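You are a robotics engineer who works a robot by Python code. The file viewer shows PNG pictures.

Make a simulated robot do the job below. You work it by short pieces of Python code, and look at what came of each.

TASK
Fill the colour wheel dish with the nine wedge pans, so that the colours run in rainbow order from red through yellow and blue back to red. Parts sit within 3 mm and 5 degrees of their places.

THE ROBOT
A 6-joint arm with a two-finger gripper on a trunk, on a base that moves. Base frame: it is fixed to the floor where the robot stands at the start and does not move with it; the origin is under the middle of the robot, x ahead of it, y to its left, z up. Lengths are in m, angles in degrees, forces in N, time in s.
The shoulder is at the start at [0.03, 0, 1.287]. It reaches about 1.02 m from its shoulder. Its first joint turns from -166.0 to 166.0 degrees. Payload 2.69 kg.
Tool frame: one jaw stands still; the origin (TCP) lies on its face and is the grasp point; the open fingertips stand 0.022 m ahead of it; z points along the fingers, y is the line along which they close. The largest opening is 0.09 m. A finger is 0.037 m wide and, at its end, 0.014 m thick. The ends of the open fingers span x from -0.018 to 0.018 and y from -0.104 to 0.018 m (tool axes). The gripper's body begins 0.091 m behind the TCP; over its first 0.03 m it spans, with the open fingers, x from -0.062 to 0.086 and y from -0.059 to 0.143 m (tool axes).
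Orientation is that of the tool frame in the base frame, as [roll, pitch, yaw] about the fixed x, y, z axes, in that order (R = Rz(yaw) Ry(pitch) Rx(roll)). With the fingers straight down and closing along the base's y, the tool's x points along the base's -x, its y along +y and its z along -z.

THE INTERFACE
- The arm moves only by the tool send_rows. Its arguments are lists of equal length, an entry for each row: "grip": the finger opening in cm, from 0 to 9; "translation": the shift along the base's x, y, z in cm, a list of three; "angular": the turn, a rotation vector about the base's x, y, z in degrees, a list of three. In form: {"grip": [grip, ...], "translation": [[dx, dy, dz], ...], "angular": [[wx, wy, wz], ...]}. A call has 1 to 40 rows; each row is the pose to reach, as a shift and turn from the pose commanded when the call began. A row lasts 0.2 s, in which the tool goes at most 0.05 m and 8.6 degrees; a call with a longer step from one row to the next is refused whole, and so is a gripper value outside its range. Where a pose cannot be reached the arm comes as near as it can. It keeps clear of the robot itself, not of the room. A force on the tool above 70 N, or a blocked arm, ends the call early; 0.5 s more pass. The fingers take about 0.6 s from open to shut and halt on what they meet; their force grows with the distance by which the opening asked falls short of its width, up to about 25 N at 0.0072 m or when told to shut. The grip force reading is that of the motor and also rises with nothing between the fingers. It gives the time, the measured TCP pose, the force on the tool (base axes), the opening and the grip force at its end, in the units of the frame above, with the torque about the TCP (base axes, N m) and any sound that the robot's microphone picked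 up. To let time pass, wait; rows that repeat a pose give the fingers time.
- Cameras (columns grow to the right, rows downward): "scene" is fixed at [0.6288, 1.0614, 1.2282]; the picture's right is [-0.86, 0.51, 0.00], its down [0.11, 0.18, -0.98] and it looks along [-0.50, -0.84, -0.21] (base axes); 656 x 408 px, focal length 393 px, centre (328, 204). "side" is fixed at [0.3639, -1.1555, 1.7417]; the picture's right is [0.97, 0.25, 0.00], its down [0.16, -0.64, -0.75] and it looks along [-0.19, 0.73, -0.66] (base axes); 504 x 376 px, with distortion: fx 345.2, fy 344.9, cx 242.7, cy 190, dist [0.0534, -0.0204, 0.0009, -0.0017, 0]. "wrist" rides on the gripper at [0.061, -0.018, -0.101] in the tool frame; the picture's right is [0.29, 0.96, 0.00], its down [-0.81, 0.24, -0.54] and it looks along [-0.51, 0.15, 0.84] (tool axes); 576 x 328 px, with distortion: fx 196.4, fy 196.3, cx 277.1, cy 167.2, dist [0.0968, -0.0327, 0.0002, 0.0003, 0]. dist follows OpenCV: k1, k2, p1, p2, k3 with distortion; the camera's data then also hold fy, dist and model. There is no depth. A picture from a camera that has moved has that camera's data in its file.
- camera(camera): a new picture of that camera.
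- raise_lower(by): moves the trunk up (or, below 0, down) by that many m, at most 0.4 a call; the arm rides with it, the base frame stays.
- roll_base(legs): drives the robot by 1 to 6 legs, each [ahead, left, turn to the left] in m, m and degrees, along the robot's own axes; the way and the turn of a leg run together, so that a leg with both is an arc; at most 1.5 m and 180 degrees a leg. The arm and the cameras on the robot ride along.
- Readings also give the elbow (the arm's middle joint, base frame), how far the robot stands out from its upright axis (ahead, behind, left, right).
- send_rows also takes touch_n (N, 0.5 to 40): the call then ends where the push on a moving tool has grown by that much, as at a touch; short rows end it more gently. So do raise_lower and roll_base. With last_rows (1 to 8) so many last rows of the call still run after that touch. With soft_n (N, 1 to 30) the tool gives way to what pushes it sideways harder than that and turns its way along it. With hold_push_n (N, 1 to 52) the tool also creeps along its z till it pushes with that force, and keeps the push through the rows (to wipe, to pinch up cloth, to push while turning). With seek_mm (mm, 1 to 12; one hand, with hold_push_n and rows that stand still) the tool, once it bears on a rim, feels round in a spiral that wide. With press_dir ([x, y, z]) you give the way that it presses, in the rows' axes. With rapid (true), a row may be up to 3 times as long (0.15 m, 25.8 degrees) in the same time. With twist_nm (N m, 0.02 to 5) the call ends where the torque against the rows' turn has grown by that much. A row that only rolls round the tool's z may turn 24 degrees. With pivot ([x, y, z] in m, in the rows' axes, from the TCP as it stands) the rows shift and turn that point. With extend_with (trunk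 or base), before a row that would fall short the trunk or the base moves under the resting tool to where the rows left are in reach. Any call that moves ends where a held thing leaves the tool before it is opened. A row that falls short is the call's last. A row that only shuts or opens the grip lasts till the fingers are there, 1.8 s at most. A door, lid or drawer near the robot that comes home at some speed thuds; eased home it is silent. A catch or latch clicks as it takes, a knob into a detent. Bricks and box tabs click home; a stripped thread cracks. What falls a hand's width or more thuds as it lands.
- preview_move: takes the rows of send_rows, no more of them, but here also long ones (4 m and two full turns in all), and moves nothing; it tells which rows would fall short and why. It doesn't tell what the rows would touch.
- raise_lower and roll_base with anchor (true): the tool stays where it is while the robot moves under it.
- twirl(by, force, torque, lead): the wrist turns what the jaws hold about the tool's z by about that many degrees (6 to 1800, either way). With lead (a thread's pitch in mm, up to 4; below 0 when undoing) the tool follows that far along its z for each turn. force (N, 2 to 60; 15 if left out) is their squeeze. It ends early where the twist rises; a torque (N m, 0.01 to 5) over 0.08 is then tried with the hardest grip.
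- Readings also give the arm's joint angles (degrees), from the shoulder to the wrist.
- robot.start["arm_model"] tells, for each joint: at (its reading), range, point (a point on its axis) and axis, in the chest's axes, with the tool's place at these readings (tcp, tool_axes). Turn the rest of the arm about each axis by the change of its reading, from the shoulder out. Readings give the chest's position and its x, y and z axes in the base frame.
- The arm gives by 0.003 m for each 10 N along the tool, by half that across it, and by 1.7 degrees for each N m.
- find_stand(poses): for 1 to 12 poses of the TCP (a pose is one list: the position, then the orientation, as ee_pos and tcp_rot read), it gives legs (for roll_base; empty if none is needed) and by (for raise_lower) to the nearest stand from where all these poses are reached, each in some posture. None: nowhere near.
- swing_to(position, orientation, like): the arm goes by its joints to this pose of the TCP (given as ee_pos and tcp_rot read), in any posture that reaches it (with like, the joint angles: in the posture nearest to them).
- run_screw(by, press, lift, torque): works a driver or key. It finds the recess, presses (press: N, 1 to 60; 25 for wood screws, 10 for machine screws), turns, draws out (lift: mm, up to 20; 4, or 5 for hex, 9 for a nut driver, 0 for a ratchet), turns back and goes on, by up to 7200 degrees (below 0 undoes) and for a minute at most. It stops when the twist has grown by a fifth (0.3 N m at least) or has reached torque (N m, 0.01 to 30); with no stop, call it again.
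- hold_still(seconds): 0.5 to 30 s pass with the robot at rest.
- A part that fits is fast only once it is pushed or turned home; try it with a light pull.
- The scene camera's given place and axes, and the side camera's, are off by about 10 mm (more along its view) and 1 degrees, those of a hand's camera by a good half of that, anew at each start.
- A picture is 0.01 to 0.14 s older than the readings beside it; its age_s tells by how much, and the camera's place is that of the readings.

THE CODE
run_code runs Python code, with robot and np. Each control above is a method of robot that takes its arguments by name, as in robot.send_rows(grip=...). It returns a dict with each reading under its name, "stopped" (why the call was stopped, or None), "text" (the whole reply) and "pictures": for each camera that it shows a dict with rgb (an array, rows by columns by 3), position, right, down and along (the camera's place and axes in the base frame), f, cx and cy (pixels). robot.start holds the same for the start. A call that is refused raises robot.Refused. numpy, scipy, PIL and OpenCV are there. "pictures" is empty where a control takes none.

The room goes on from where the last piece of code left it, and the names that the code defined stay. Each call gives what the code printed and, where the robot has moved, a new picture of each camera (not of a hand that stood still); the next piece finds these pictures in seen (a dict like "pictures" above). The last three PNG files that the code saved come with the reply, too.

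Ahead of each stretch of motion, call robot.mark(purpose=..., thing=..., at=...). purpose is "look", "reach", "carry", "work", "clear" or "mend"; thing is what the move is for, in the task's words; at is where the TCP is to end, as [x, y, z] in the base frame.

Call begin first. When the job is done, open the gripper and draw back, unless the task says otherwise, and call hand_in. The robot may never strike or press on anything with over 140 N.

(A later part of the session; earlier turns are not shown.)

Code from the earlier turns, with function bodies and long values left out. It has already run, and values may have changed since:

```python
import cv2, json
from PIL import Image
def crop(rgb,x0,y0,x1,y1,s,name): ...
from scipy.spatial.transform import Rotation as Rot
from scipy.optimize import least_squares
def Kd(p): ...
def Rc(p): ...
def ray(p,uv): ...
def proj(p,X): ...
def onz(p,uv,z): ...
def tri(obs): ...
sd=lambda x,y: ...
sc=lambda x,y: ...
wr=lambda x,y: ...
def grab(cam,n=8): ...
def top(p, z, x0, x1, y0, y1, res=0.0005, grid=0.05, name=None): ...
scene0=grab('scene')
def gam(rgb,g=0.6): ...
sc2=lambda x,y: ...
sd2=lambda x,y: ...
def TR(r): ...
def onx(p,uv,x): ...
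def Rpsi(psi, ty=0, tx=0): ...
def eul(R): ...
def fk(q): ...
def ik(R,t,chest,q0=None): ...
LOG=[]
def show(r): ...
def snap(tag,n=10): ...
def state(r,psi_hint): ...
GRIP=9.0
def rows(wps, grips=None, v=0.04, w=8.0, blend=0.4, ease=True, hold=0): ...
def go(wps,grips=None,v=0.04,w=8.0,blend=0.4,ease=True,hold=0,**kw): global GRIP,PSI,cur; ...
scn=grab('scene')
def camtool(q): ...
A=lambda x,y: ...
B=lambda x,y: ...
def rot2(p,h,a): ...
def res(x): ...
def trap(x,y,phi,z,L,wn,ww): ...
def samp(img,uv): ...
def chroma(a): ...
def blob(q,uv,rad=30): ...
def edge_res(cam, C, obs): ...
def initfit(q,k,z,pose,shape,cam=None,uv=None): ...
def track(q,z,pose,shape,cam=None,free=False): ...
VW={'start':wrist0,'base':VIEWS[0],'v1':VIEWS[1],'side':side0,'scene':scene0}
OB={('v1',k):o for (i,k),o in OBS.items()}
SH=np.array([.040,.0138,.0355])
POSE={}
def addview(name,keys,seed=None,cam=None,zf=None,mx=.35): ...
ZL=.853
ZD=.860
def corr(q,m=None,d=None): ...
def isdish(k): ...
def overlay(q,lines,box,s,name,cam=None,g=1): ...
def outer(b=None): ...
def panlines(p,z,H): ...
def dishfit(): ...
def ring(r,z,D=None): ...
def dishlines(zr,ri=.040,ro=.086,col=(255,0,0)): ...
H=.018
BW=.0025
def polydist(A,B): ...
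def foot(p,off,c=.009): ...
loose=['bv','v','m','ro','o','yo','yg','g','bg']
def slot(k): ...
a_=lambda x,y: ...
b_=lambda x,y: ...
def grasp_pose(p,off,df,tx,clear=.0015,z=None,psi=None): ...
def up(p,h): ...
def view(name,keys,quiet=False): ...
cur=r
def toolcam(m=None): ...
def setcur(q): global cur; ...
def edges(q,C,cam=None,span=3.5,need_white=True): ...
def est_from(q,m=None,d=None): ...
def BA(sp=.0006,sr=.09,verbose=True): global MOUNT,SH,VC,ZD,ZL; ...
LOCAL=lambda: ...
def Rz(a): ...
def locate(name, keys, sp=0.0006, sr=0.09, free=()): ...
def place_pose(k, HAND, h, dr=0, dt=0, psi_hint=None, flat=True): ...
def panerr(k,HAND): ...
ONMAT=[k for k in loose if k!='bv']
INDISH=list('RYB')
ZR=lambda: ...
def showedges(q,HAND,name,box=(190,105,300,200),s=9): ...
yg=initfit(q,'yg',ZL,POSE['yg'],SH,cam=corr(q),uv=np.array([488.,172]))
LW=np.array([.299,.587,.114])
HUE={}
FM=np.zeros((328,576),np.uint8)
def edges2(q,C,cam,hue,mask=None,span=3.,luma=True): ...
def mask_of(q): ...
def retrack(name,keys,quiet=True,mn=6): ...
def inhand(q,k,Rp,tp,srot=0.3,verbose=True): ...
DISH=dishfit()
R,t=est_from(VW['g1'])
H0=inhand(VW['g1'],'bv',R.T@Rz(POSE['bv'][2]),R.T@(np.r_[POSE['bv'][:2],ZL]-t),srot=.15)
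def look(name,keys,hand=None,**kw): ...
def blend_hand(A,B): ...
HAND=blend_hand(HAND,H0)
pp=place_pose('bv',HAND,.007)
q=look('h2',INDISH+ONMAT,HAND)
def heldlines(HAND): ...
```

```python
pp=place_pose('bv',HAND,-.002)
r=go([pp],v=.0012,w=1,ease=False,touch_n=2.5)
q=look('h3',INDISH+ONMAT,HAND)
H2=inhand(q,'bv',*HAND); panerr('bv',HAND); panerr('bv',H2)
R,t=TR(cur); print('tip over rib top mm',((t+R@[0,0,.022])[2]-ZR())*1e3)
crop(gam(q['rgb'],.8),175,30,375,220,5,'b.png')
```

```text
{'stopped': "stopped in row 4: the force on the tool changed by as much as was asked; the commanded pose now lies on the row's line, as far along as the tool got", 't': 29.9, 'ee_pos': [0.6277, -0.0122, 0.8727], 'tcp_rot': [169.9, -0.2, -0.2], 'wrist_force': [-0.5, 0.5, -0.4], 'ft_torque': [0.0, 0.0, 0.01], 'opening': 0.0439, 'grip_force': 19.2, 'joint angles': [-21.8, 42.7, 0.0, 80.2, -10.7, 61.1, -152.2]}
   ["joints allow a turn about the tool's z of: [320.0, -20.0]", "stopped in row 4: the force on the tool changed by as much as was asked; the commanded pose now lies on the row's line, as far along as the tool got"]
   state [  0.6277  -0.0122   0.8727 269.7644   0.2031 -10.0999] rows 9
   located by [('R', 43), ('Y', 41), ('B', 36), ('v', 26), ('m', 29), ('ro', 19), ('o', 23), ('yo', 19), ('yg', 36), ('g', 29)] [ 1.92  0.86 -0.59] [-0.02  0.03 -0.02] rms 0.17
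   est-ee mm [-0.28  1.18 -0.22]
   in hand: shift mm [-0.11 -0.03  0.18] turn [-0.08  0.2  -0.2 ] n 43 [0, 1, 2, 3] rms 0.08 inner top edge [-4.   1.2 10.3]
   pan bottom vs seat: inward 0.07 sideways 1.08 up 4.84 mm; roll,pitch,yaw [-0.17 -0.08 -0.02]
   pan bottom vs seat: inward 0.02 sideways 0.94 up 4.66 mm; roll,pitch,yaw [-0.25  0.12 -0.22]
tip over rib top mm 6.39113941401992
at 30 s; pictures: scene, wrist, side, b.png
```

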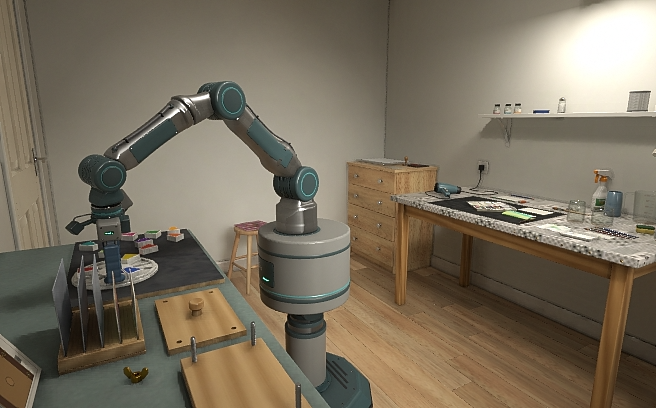

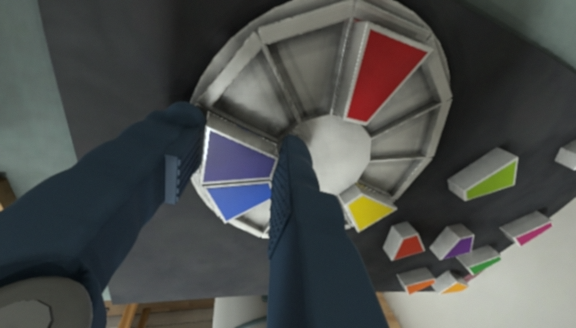

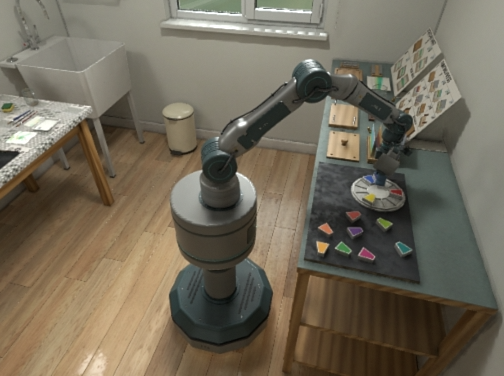

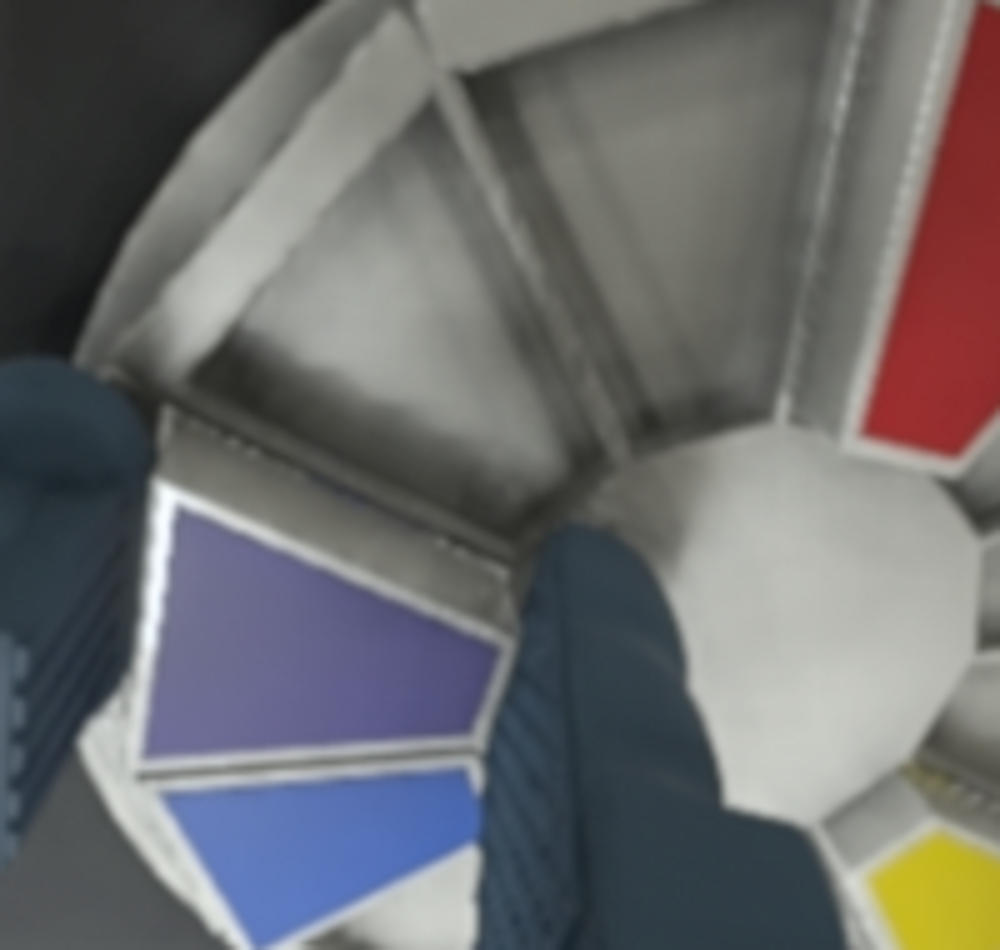

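```python
HAND=H2
r=go([place_pose('bv',HAND,.0050),place_pose('bv',HAND,-.002)],v=.0008,w=1,ease=False,blend=.1,touch_n=3)
q=look('h4',INDISH+ONMAT,HAND)
H2=inhand(q,'bv',*HAND); panerr('bv',H2)
R,t=TR(cur); print('tip over rib top mm',((t+R@[0,0,.022])[2]-ZR())*1e3)
crop(gam(q['rgb'],.8),175,30,375,220,5,'b.png')
```

```text
{'stopped': "stopped in row 4: the force on the tool changed by as much as was asked; the commanded pose now lies on the row's line, as far along as the tool got", 't': 31.3, 'ee_pos': [0.6265, -0.0121, 0.8725], 'tcp_rot': [170.2, -0.9, -0.3], 'wrist_force': [0.9, 0.2, 0.3], 'ft_torque': [-0.01, -0.06, -0.02], 'opening': 0.0439, 'grip_force': 19.7, 'joint angles': [-21.9, 42.0, 0.0, 81.4, -10.9, 59.8, -151.7]}
   ["joints allow a turn about the tool's z of: [320.0, -20.0]", "stopped in row 4: the force on the tool changed by as much as was asked; the commanded pose now lies on the row's line, as far along as the tool got"]
   state [  0.6265  -0.0121   0.8725 269.5445   0.9133  -9.7988] rows 10
   located by [('R', 43), ('Y', 41), ('B', 24), ('v', 26), ('m', 29), ('ro', 22), ('o', 23), ('yo', 20), ('yg', 36), ('g', 29)] [ 2.02  1.93 -0.54] [-0.29  0.09  0.07] rms 0.19
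   est-ee mm [-0.38  1.16 -0.03]
   in hand: shift mm [ 0.02  0.   -0.05] turn [-0.06  0.12 -0.05] n 43 [0, 1, 2, 3] rms 0.08 inner top edge [-4.   1.2 10.3]
   pan bottom vs seat: inward -0.16 sideways -0.04 up 4.70 mm; roll,pitch,yaw [ 0.34  0.37 -0.26]
tip over rib top mm 6.374496891434656
at 31 s; pictures: scene, wrist, side, b.png
```

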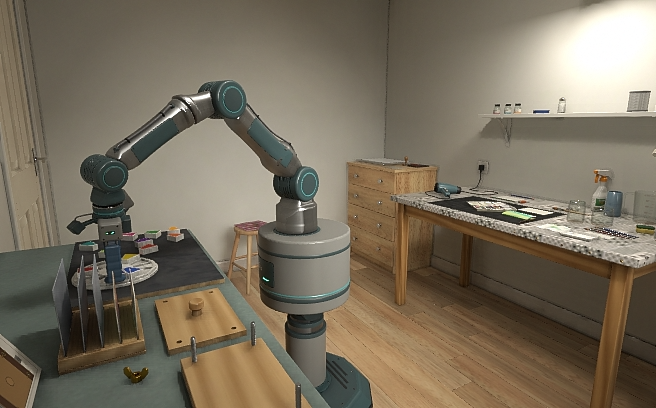

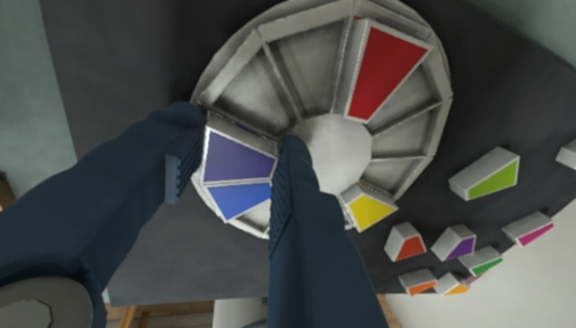

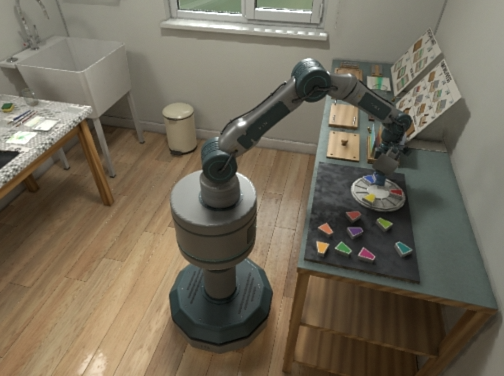

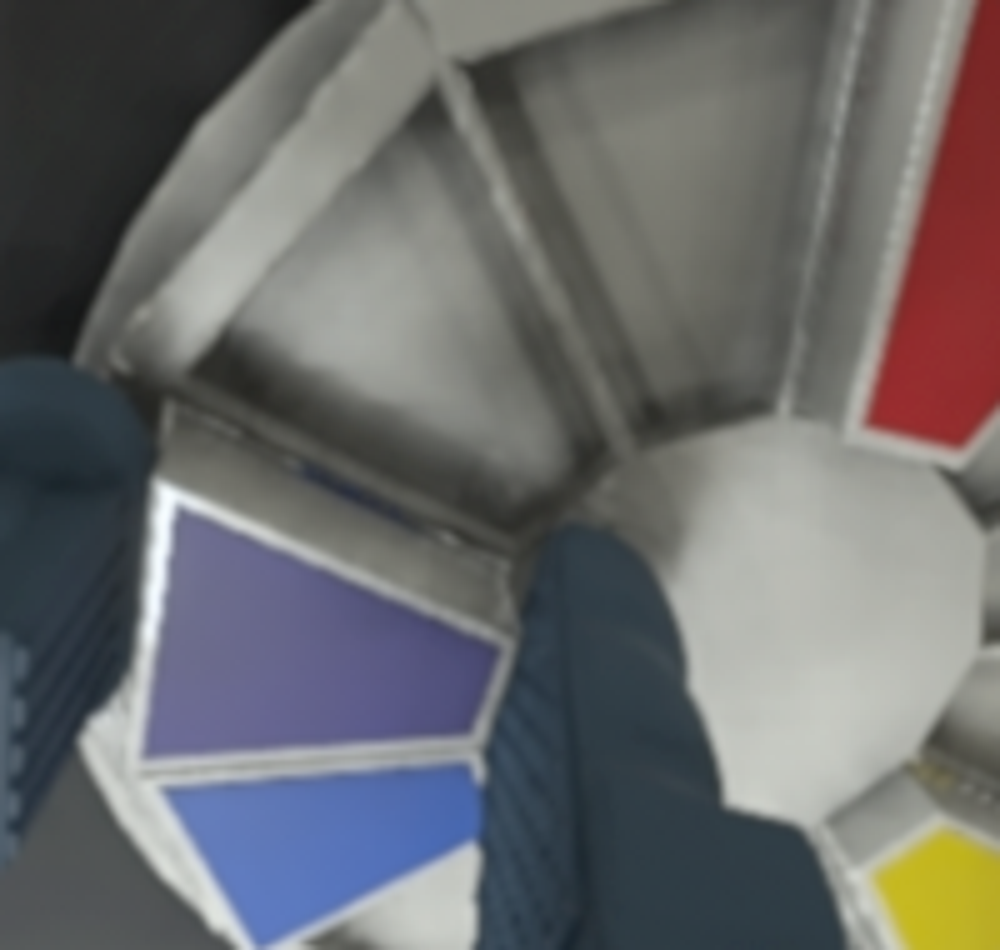

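```python
def rect(q,a,z,r0=.032,r1=.098,w=.028,res=.00015,cam=None):
    cam=cam or corr(q); a=np.radians(DISH[2]+a); er=np.array([np.cos(a),np.sin(a),0]); et=np.array([-er[1],er[0],0])
    rr=np.arange(r0,r1,res); tt=np.arange(w,-w,-res); Rr,Tt=np.meshgrid(rr,tt)
    X=np.r_[DISH[:2],z]+Rr[...,None]*er+Tt[...,None]*et
    uv=proj(cam,X.reshape(-1,3)).reshape(*Rr.shape,2).astype(np.float32)
    im=cv2.remap(q['f32'],uv[...,0],uv[...,1],cv2.INTER_CUBIC)
    return im,rr,tt
def rectshow(q,a,z,g=.8,draw=True):
    im,rr,tt=rect(q,a,z); im=gam(np.clip(im,0,255),g).copy(); O=trap(DISH[3],0,180,0,*outer())
    P=np.c_[(O[:,0]-rr[0])/(rr[1]-rr[0]),(tt[0]-O[:,1])/(rr[1]-rr[0])]
    if draw: cv2.polylines(im,[(P*16).astype(np.int32)],True,(255,0,0),1,cv2.LINE_AA,4)
    return im
z=ZD-.0133
Image.fromarray(np.vstack([np.hstack([rectshow(VW[n],a,z) for n,a in row]) for row in ([('h1',60),('h1',30),('h1',-30)],[('v1',180),('v1',150),('v1',-150)],[('h4',60),('h4',90),('v1',60)])])).save('a.png')
import matplotlib; matplotlib.use('Agg'); import matplotlib.pyplot as plt
fig,ax=plt.subplots(2,1,figsize=(13,10))
for n,a in [('h1',60),('h1',30),('h1',-30),('h1',-60),('v1',180),('v1',150),('v1',-150),('v1',60)]:
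    im,rr,tt=rect(VW[n],a,z); Y=im@LW; ax[0].plot(rr*1e3,Y[np.abs(tt)<.006].mean(0),label=f'{n} {a}')
for n,a in [('h1',45),('h1',15),('h1',-45),('h1',75),('v1',165),('v1',-165),('v1',75),('v1',45)]:
    im,rr,tt=rect(VW[n],a,z); Y=im@LW; ax[1].plot(tt*1e3,Y[:,(rr>.05)&(rr<.08)].mean(1),label=f'{n} {a}')
ax[0].legend(); ax[1].legend(); ax[0].set_xticks(np.arange(32,99,2)); ax[1].set_xlim(-8,8); ax[1].set_xticks(np.arange(-8,9)); ax[0].grid(); ax[1].grid(); plt.tight_layout(); plt.savefig('b.png',dpi=90)
```

```text
Traceback (most recent call last):
  File "code31", line 16, in <module>
    import matplotlib; matplotlib.use('Agg'); import matplotlib.pyplot as plt
    ^^^^^^^^^^^^^^^^^
ModuleNotFoundError: No module named 'matplotlib'
at 31 s; pictures: a.png
```

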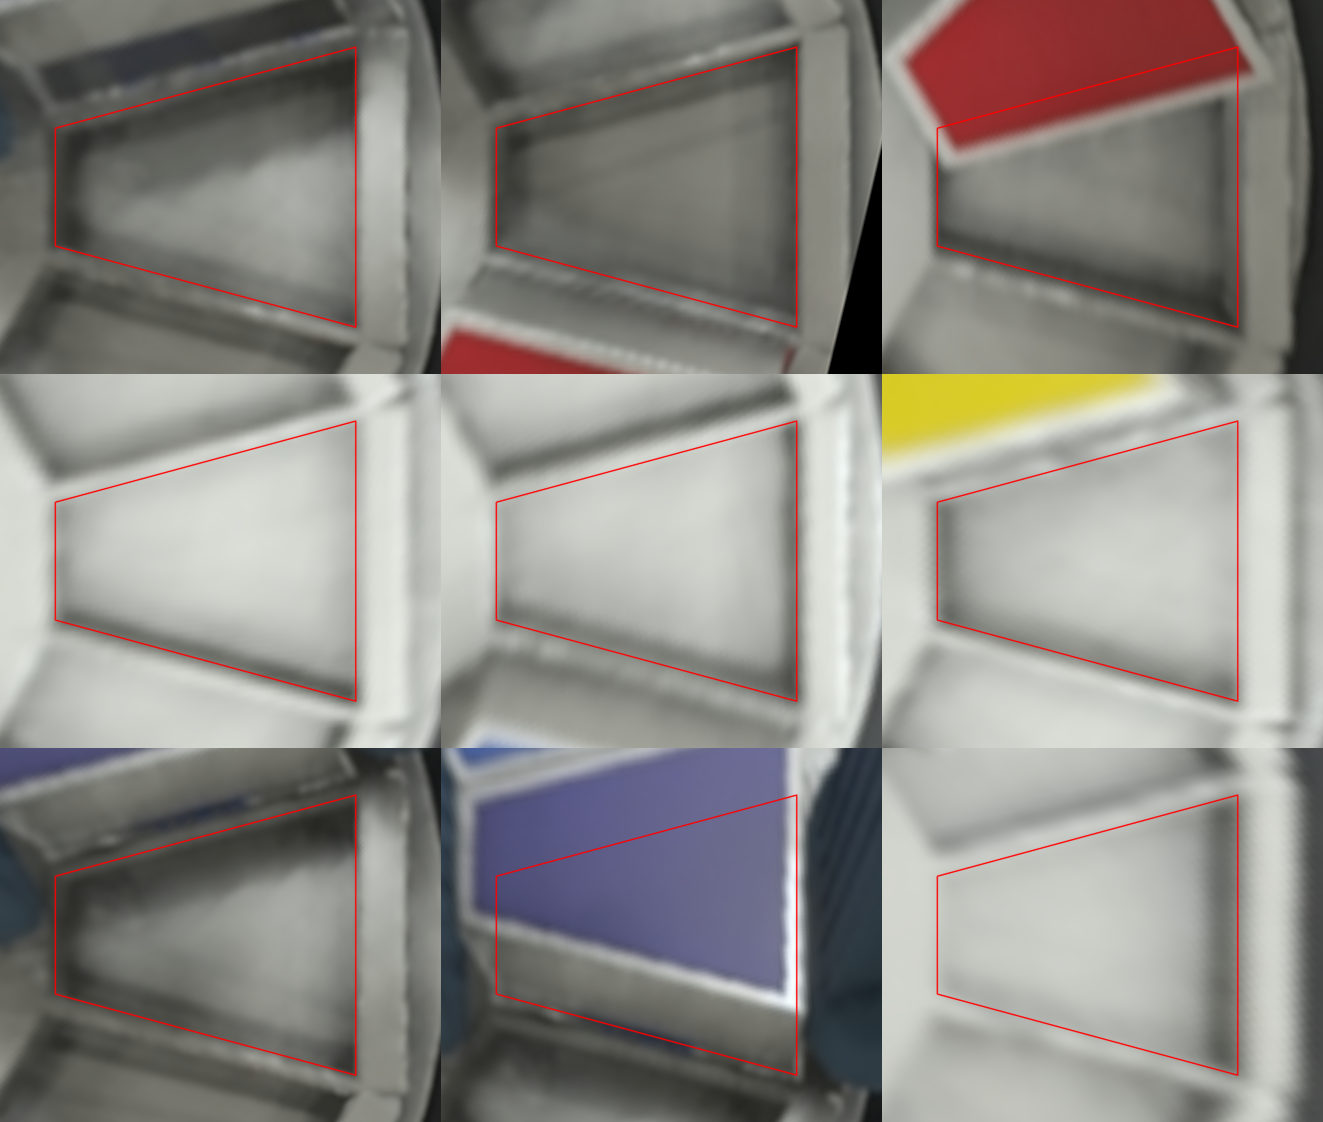

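```python
def plot(series,xl,name=None,W=1200,Hh=450,step=1):
    im=np.full((Hh,W,3),255,np.uint8); cols=[(255,0,0),(0,150,0),(0,0,255),(200,130,0),(160,0,160),(0,160,160),(0,0,0),(120,120,120)]
    X=lambda x:(np.asarray(x)-xl[0])/(xl[1]-xl[0])*W
    for g in np.arange(np.ceil(xl[0]),xl[1],step): cv2.line(im,(int(X(g)),0),(int(X(g)),Hh),(220,220,220),1); cv2.putText(im,'%g'%g,(int(X(g))+2,Hh-4),0,.4,(0,0,0))
    for i,(lb,x,y) in enumerate(series):
        cv2.polylines(im,[np.c_[X(x),Hh-np.asarray(y)/255*Hh].astype(np.int32)],False,cols[i%8],1,cv2.LINE_AA); cv2.putText(im,lb,(5+i*90,12),0,.45,cols[i%8])
    if name: Image.fromarray(im).save(name)
    return im
A=[];B_=[]
for n,a in [('h1',60),('h1',30),('h1',-30),('h1',-60),('v1',180),('v1',150),('v1',-150),('v1',60)]:
    im,rr,tt=rect(VW[n],a,z); Y=im@LW; A.append((f'{n} {a}',rr*1e3,Y[np.abs(tt)<.006].mean(0)))
for n,a in [('h1',45),('h1',15),('h1',-45),('h1',75),('v1',165),('v1',-165),('v1',75),('v1',45)]:
    im,rr,tt=rect(VW[n],a,z); Y=im@LW; B_.append((f'{n} {a}',tt*1e3,Y[:,(rr>.05)&(rr<.08)].mean(1)))
Image.fromarray(np.vstack([np.hstack([plot(A,(35,45),W=600),plot(A,(81,97),W=600)]),plot(B_,(-7,7))])).save('a.png')
def showheld(q,HAND,name,box=(190,100,300,200),s=10):
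    tc=toolcam(); O=trap(0,0,0,0,*outer())
    return overlay(q,[(O@HAND[0].T+HAND[1],(255,0,0),True),((O-[0,0,H])@HAND[0].T+HAND[1],(0,200,0),True)],box,s,name,cam=tc,g=.8)
showheld(VW['h1'],H2,'b.png'); crop(gam(VW['h4']['rgb'],.7),190,100,300,200,10,'c.png')
```

```text
at 31 s; pictures: a.png, b.png, c.png
```

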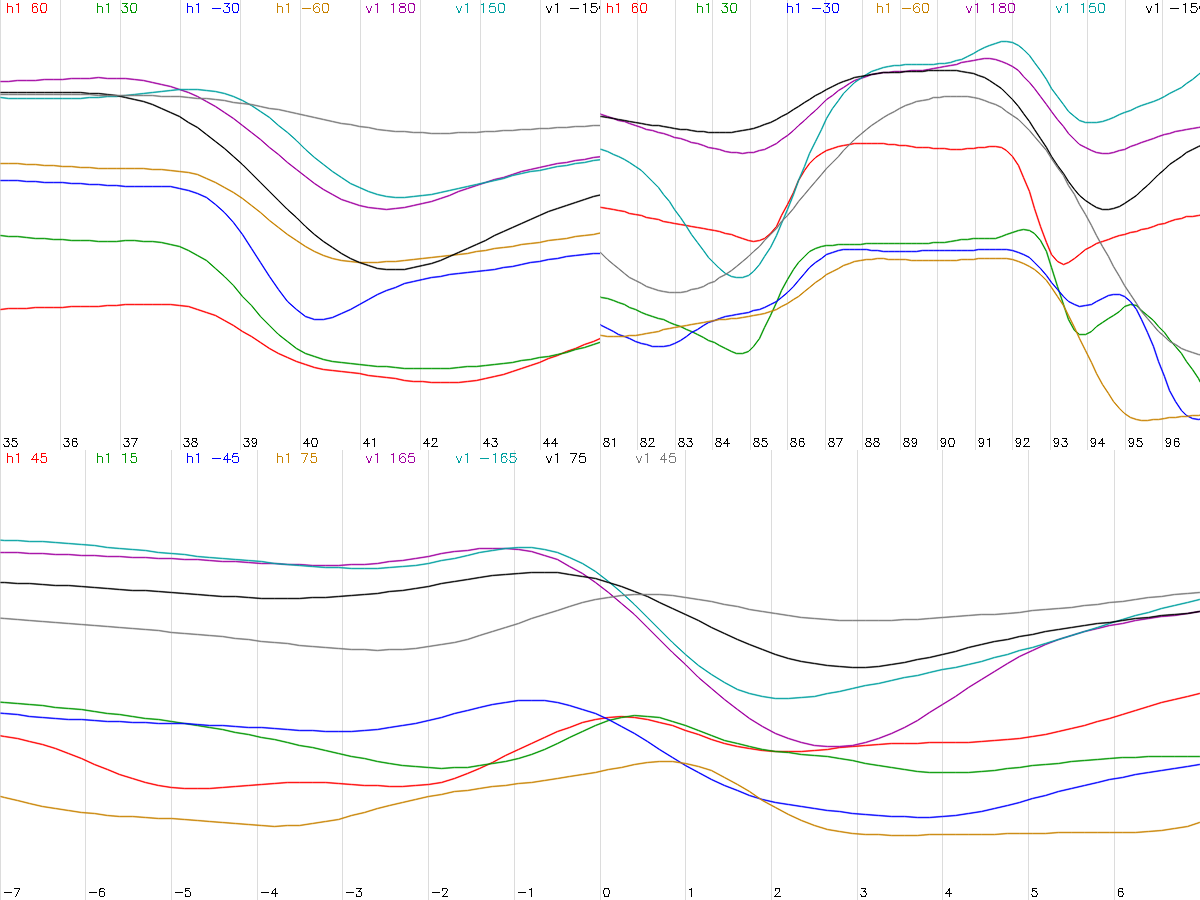

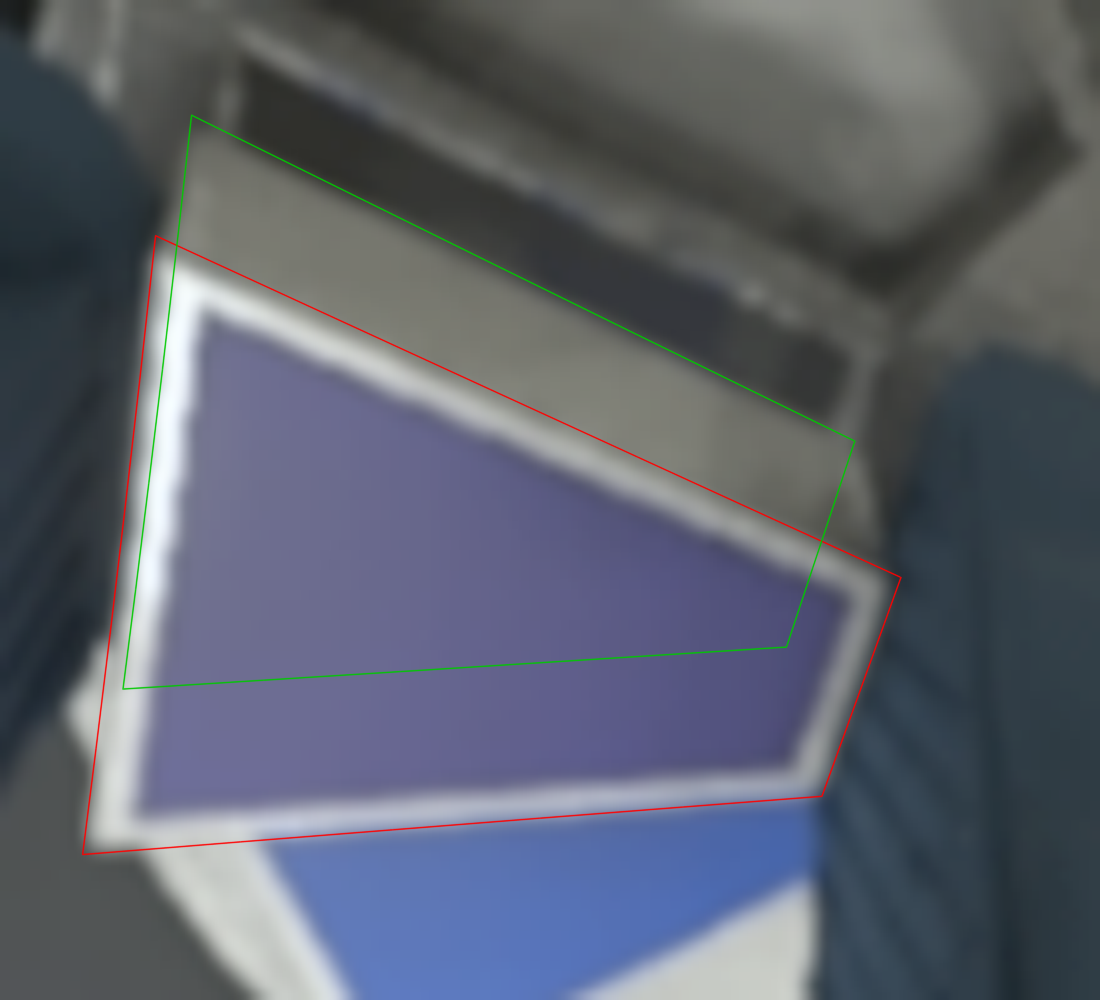

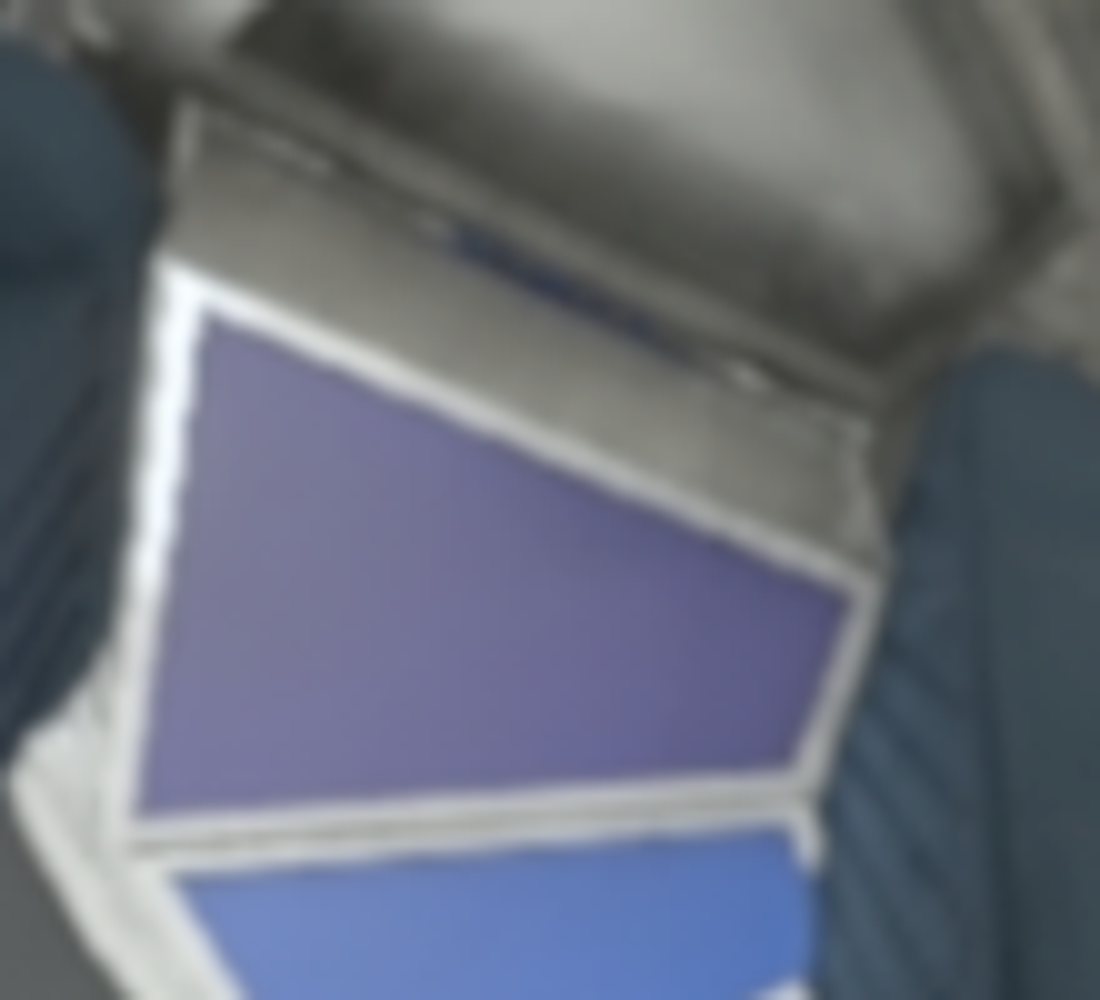

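```python
def rel(d,n,grip=None,**kw):
    global cur,GRIP
    g=GRIP if grip is None else grip
    r=robot.send_rows(grip=[g]*n,translation=[[float(x) for x in np.array(d)*100*(i+1)/n] for i in range(n)],angular=[[0,0,0]]*n,**kw); cur=r; GRIP=g; LOG.append(r); show(r); return r
r=rel([0,0,-.0068],8,touch_n=4)
q=look('h5',INDISH+ONMAT,HAND)
H2=inhand(q,'bv',*HAND); panerr('bv',H2)
R,t=TR(cur); print('tip over rib top mm',((t+R@[0,0,.022])[2]-ZR())*1e3)
crop(gam(q['rgb'],.7),190,100,300,200,10,'c.png')
```

```text
{'stopped': "stopped in row 3: the force on the tool changed by as much as was asked; the commanded pose now lies on the row's line, as far along as the tool got", 't': 32.4, 'ee_pos': [0.6268, -0.012, 0.8727], 'tcp_rot': [170.0, -0.7, -0.3], 'wrist_force': [0.7, -0.5, -0.4], 'ft_torque': [-0.02, 0.02, 0.01], 'opening': 0.0439, 'grip_force': 19.3, 'joint angles': [-21.9, 42.2, 0.0, 81.2, -11.0, 60.1, -151.8]}
   ["joints allow a turn about the tool's z of: [320.0, -20.0]", "stopped in row 3: the force on the tool changed by as much as was asked; the commanded pose now lies on the row's line, as far along as the tool got"]
   located by [('R', 43), ('Y', 41), ('B', 24), ('v', 26), ('m', 29), ('ro', 22), ('o', 23), ('yo', 19), ('yg', 36), ('g', 29)] [1.27 1.94 0.38] [-0.08 -0.02 -0.06] rms 0.17
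   est-ee mm [-0.72  1.03 -0.25]
   in hand: shift mm [ 0.03  0.   -0.07] turn [-0.08  0.12 -0.05] n 43 [0, 1, 2, 3] rms 0.08 inner top edge [-4.   1.2 10.3]
   pan bottom vs seat: inward -0.12 sideways -0.10 up 4.69 mm; roll,pitch,yaw [ 0.27  0.33 -0.28]
tip over rib top mm 6.357258665690035
at 32 s; pictures: scene, wrist, side, c.png
```

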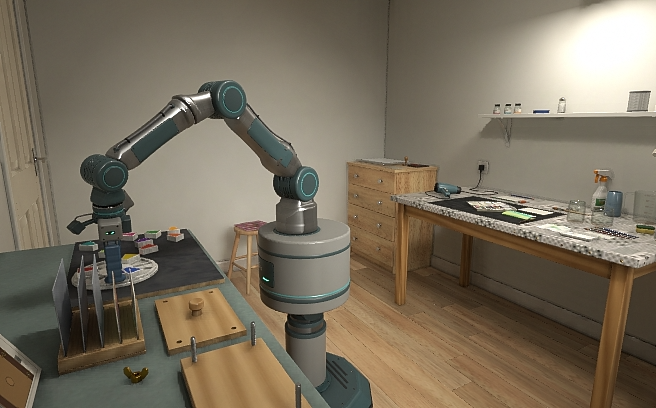

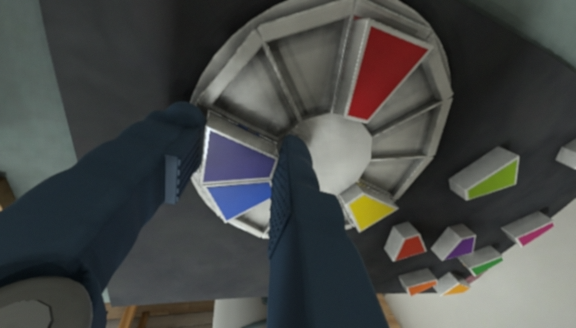

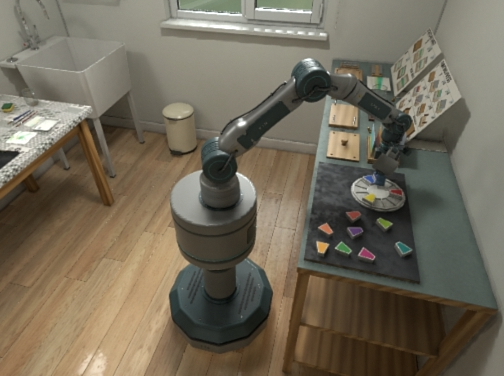

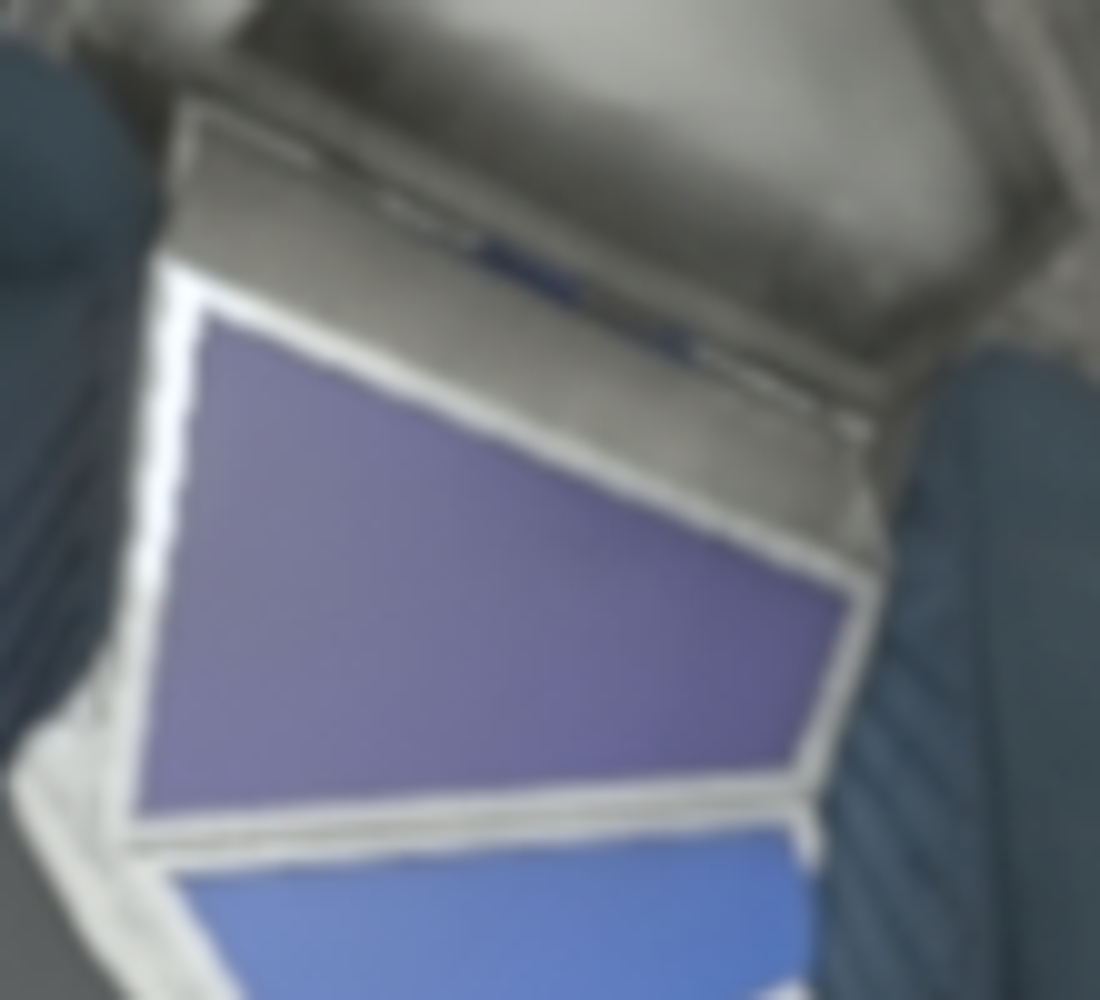

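```python
r=robot.send_rows(grip=[GRIP]*5,translation=[[0,0,-.07],[0,0,-.14],[0,0,-.2],[0,0,-.2],[0,0,-.2]],angular=[[0,0,0]]*5); cur=r; show(r)
rr=[robot.camera(camera='wrist') for i in range(3)]; print(rr[0].keys()); print([ (x.get('wrist_force'),x.get('ft_torque')) for x in rr])
q=look('h6',INDISH+ONMAT,HAND)
H2=inhand(q,'bv',*HAND,srot=1); panerr('bv',H2)
R,t=TR(cur); print('tool frame F,T',R.T@r['wrist_force'],R.T@r['ft_torque'])
crop(gam(q['rgb'],.7),190,100,300,200,10,'c.png')
```

```text
{'stopped': None, 't': 33.5, 'ee_pos': [0.6267, -0.0119, 0.8722], 'tcp_rot': [170.3, -0.8, -0.3], 'wrist_force': [-0.1, 0.9, 2.7], 'ft_torque': [0.18, 0.04, -0.04], 'opening': 0.0439, 'grip_force': 19.6, 'joint angles': [-21.8, 42.1, 0.0, 81.3, -10.6, 59.8, -152.0]}
   ['mean force: [0.39, 1.12, 2.49]', "joints allow a turn about the tool's z of: [320.0, -20.0]"]
dict_keys(['stopped', 'text', 'taken', 'pictures'])
[(None, None), (None, None), (None, None)]
   located by [('R', 44), ('Y', 41), ('B', 24), ('v', 26), ('m', 29), ('ro', 22), ('o', 23), ('yo', 19), ('yg', 36), ('g', 29)] [2.03 1.45 0.06] [-0.03  0.05 -0.01] rms 0.18
   est-ee mm [-0.91  1.13 -0.14]
   in hand: shift mm [ 0.04 -0.01 -0.08] turn [-0.1   0.34 -0.11] n 43 [0, 1, 2, 3] rms 0.08 inner top edge [-4.   1.2 10.3]
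   pan bottom vs seat: inward -0.59 sideways -0.35 up 4.44 mm; roll,pitch,yaw [ 0.29  0.95 -0.38]
tool frame F,T [-0.0673 -0.4335 -2.8138] [ 0.1792 -0.0476  0.035 ]
at 34 s; pictures: scene, wrist, side, c.png
```

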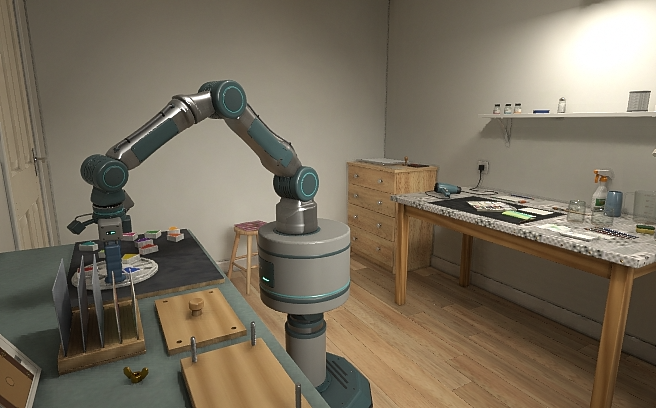

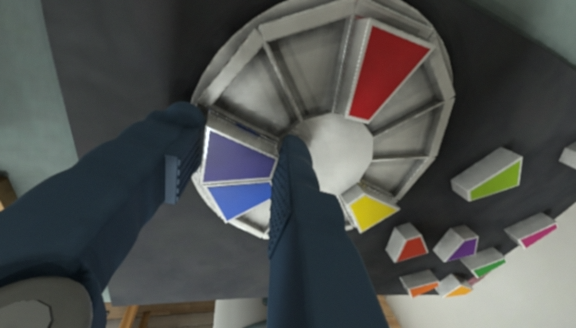

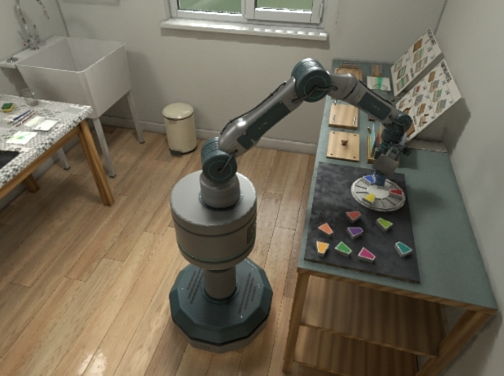

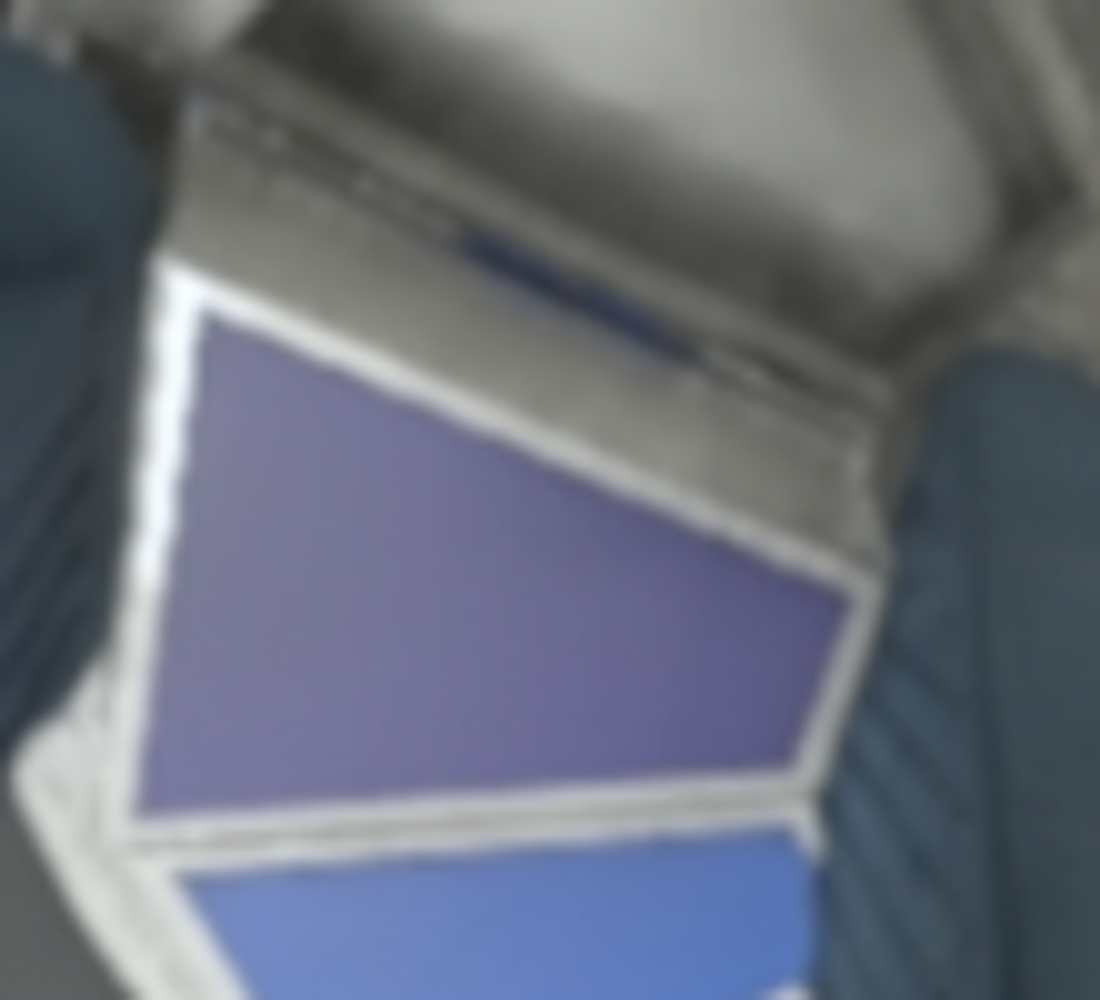

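```python
import os,glob
print(sorted(os.listdir('.'))[:80])
scn2=grab('scene'); sde2=grab('side')
crop(gam(scn2['rgb'],.6),85,230,145,295,14,'a.png')
crop(gam(sde2['rgb'],.6),355,150,410,210,14,'b.png')
```

```text
['.link', '.mark', '.new', '.shown', 'a.png', 'b.png', 'c.png', 'now.json', 'pics', 'printed.txt']
at 34 s; pictures: a.png, b.png
```

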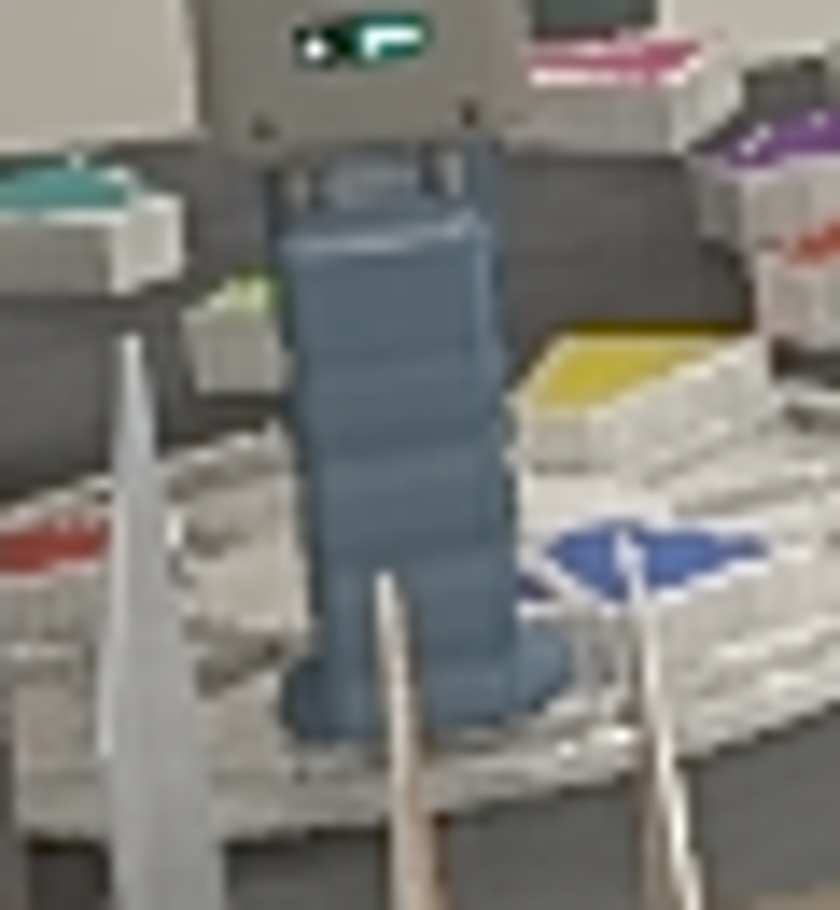

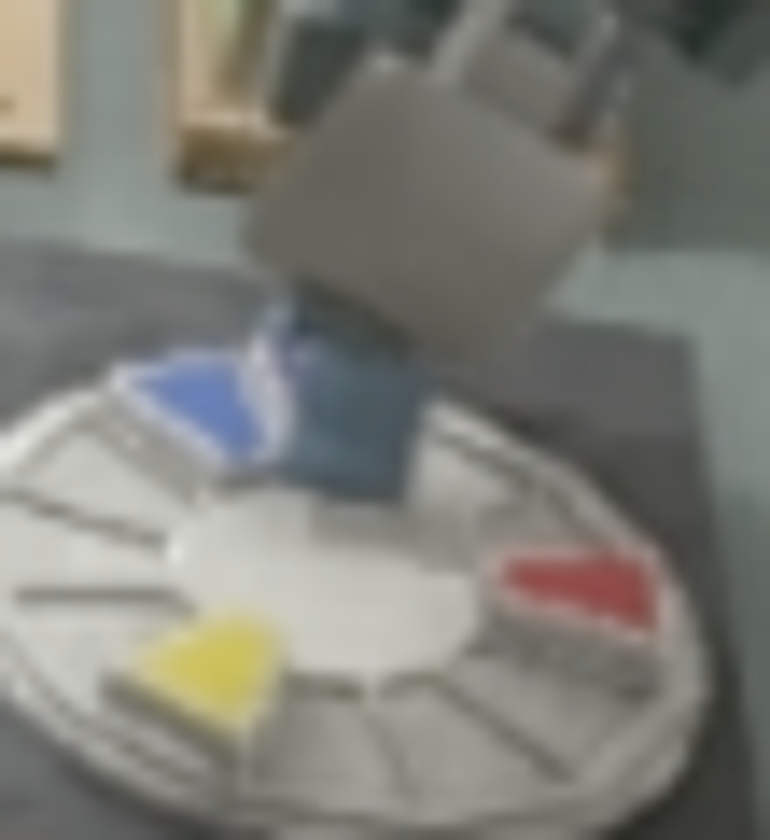

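```python
print(sorted(os.listdir('pics'))[:120])
```

```text
['000_scene.json', '000_scene.png', '000_side.json', '000_side.png', '000_wrist.json', '000_wrist.png', '001_scene.json', '001_scene.png', '001_side.json', '001_side.png', '001_wrist.json', '001_wrist.png', '002_side.json', '002_side.png', '003_side.json', '003_side.png', '004_side.json', '004_side.png', '005_side.json', '005_side.png', '006_side.json', '006_side.png', '007_side.json', '007_side.png', '008_side.json', '008_side.png', '009_side.json', '009_side.png', '010_scene.json', '010_scene.png', '011_scene.json', '011_scene.png', '012_scene.json', '012_scene.png', '013_scene.json', '013_scene.png', '014_scene.json', '014_scene.png', '015_scene.json', '015_scene.png', '016_scene.json', '016_scene.png', '017_scene.json', '017_scene.png', '018_wrist.json', '018_wrist.png', '019_wrist.json', '019_wrist.png', '020_wrist.json', '020_wrist.png', '021_wrist.json', '021_wrist.png', '022_wrist.json', '022_wrist.png', '023_wrist.json', '023_wrist.png', '024_wrist.json', '024_wrist.png', '025_wrist.json', '025_wrist.png', '026_wrist.json', '026_wrist.png', '027_wrist.json', '027_wrist.png', '028_wrist.json', '028_wrist.png', '029_wrist.json', '029_wrist.png', '030_wrist.json', '030_wrist.png', '031_wrist.json', '031_wrist.png', '032_wrist.json', '032_wrist.png', '033_wrist.json', '033_wrist.png', '034_wrist.json', '034_wrist.png', '035_wrist.json', '035_wrist.png', '036_wrist.json', '036_wrist.png', '037_wrist.json', '037_wrist.png', '038_wrist.json', '038_wrist.png', '039_wrist.json', '039_wrist.png', '040_wrist.json', '040_wrist.png', '041_wrist.json', '041_wrist.png', '042_wrist.json', '042_wrist.png', '079_scene.json', '079_scene.png', '079_side.json', '079_side.png', '079_wrist.json', '079_wrist.png', '081_scene.json',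 '081_scene.png', '081_side.json', '081_side.png', '081_wrist.json', '081_wrist.png', '084_scene.json', '084_scene.png', '084_side.json', '084_side.png', '084_wrist.json', '084_wrist.png', '085_wrist.json', '085_wrist.png', '086_wrist.json', '086_wrist.png', '087_wrist.json', '087_wrist.png', '088_wrist.json', '088_wrist.png']
at 34 s; pictures: none, as the robot has not moved
```

```python
fs=sorted(f for f in os.listdir('pics') if f.endswith('scene.png')); print(fs[9:])
def loadpic(f): return np.array(Image.open('pics/'+f).convert('RGB'))
# find the one with the hand high over the blue-violet pan (dark finger pixels near 175,185)
for f in fs[9:]:
    a=loadpic(f); print(f,a[186,174],a[186,153],end=' | ')
```

```text
['017_scene.png', '079_scene.png', '081_scene.png', '084_scene.png', '107_scene.png', '108_scene.png', '109_scene.png', '110_scene.png', '111_scene.png', '112_scene.png', '113_scene.png', '114_scene.png', '115_scene.png', '135_scene.png', '147_scene.png', '170_scene.png', '183_scene.png', '185_scene.png', '197_scene.png', '209_scene.png', '221_scene.png', '233_scene.png', '245_scene.png', '260_scene.png', '261_scene.png', '262_scene.png', '263_scene.png', '264_scene.png', '265_scene.png', '266_scene.png', '267_scene.png', '268_scene.png']
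017_scene.png [157 150 134] [151 144 128] | 079_scene.png [156 150 133] [150 144 129] | 081_scene.png [155 149 132] [149 142 127] | 084_scene.png [158 152 135] [149 142 126] | 107_scene.png [159 152 136] [32 36 36] | 108_scene.png [159 152 136] [34 36 37] | 109_scene.png [157 151 135] [32 35 35] | 110_scene.png [158 152 136] [33 37 37] | 111_scene.png [159 152 137] [33 37 37] | 112_scene.png [158 152 137] [33 36 37] | 113_scene.png [158 152 136] [33 36 36] | 114_scene.png [158 151 135] [32 35 34] | 115_scene.png [159 152 136] [33 37 36] | 135_scene.png [49 62 72] [36 49 58] | 147_scene.png [56 54 48] [62 60 53] | 170_scene.png [50 62 59] [156 150 135] | 183_scene.png [47 55 52] [157 150 135] | 185_scene.png [48 55 52] [156 149 134] | 197_scene.png [163 157 141] [159 153 137] | 209_scene.png [162 156 140] [159 152 137] | 221_scene.png [164 158 142] [159 153 138] | 233_scene.png [162 157 141] [160 153 138] | 245_scene.png [163 157 141] [159 153 138] | 260_scene.png [164 156 142] [160 154 139] | 261_scene.png [164 158 143] [160 155 140] | 262_scene.png [164 158 141] [159 153 139] | 263_scene.png [164 157 142] [160 153 139] | 264_scene.png [164 157 141] [159 153 138] | 265_scene.png [164 158 142] [159 152 138] | 266_scene.png [163 157 141] [159 153 138] | 267_scene.png [163 157 142] [159 153 138] | 268_scene.png [163 157 142] [159 152 138] |
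at 34 s; pictures: none, as the robot has not moved
```

```python
qs=dict(scene0); qs['rgb']=loadpic('135_scene.png')
R,t=est_from(VW['v2'])
# shift so that the fixed finger's tip fits
def tl(P): return np.array(P)@R.T+t
def boxl(y0,y1,z,w,col): return (tl([[w,y0,z],[w,y1,z],[-w,y1,z],[-w,y0,z]]),col,True)
c2=dict(qs)
L_=[boxl(0,.014,.022,.014,(255,0,0)),boxl(-.056,-.070,.022,.014,(0,255,0)),boxl(-.056,-.070,.010,.0185,(0,255,255))]
overlay(qs,L_,(138,160,193,205),18,'a.png',cam=c2,g=.7)
crop(gam(qs['rgb'],.7),138,160,193,205,18,'b.png')
qs2=dict(scene0); qs2['rgb']=scn['rgb']; R,t=est_from(VW['v1'])
L_=[boxl(0,.014,.022,.014,(255,0,0)),boxl(-.058,-.072,.022,.014,(0,255,0)),boxl(-.058,-.072,.010,.0185,(0,255,255))]
overlay(qs2,L_,(130,180,180,222),18,'c.png',cam=qs2,g=.7);
```

```text
at 34 s; pictures: a.png, b.png, c.png
```

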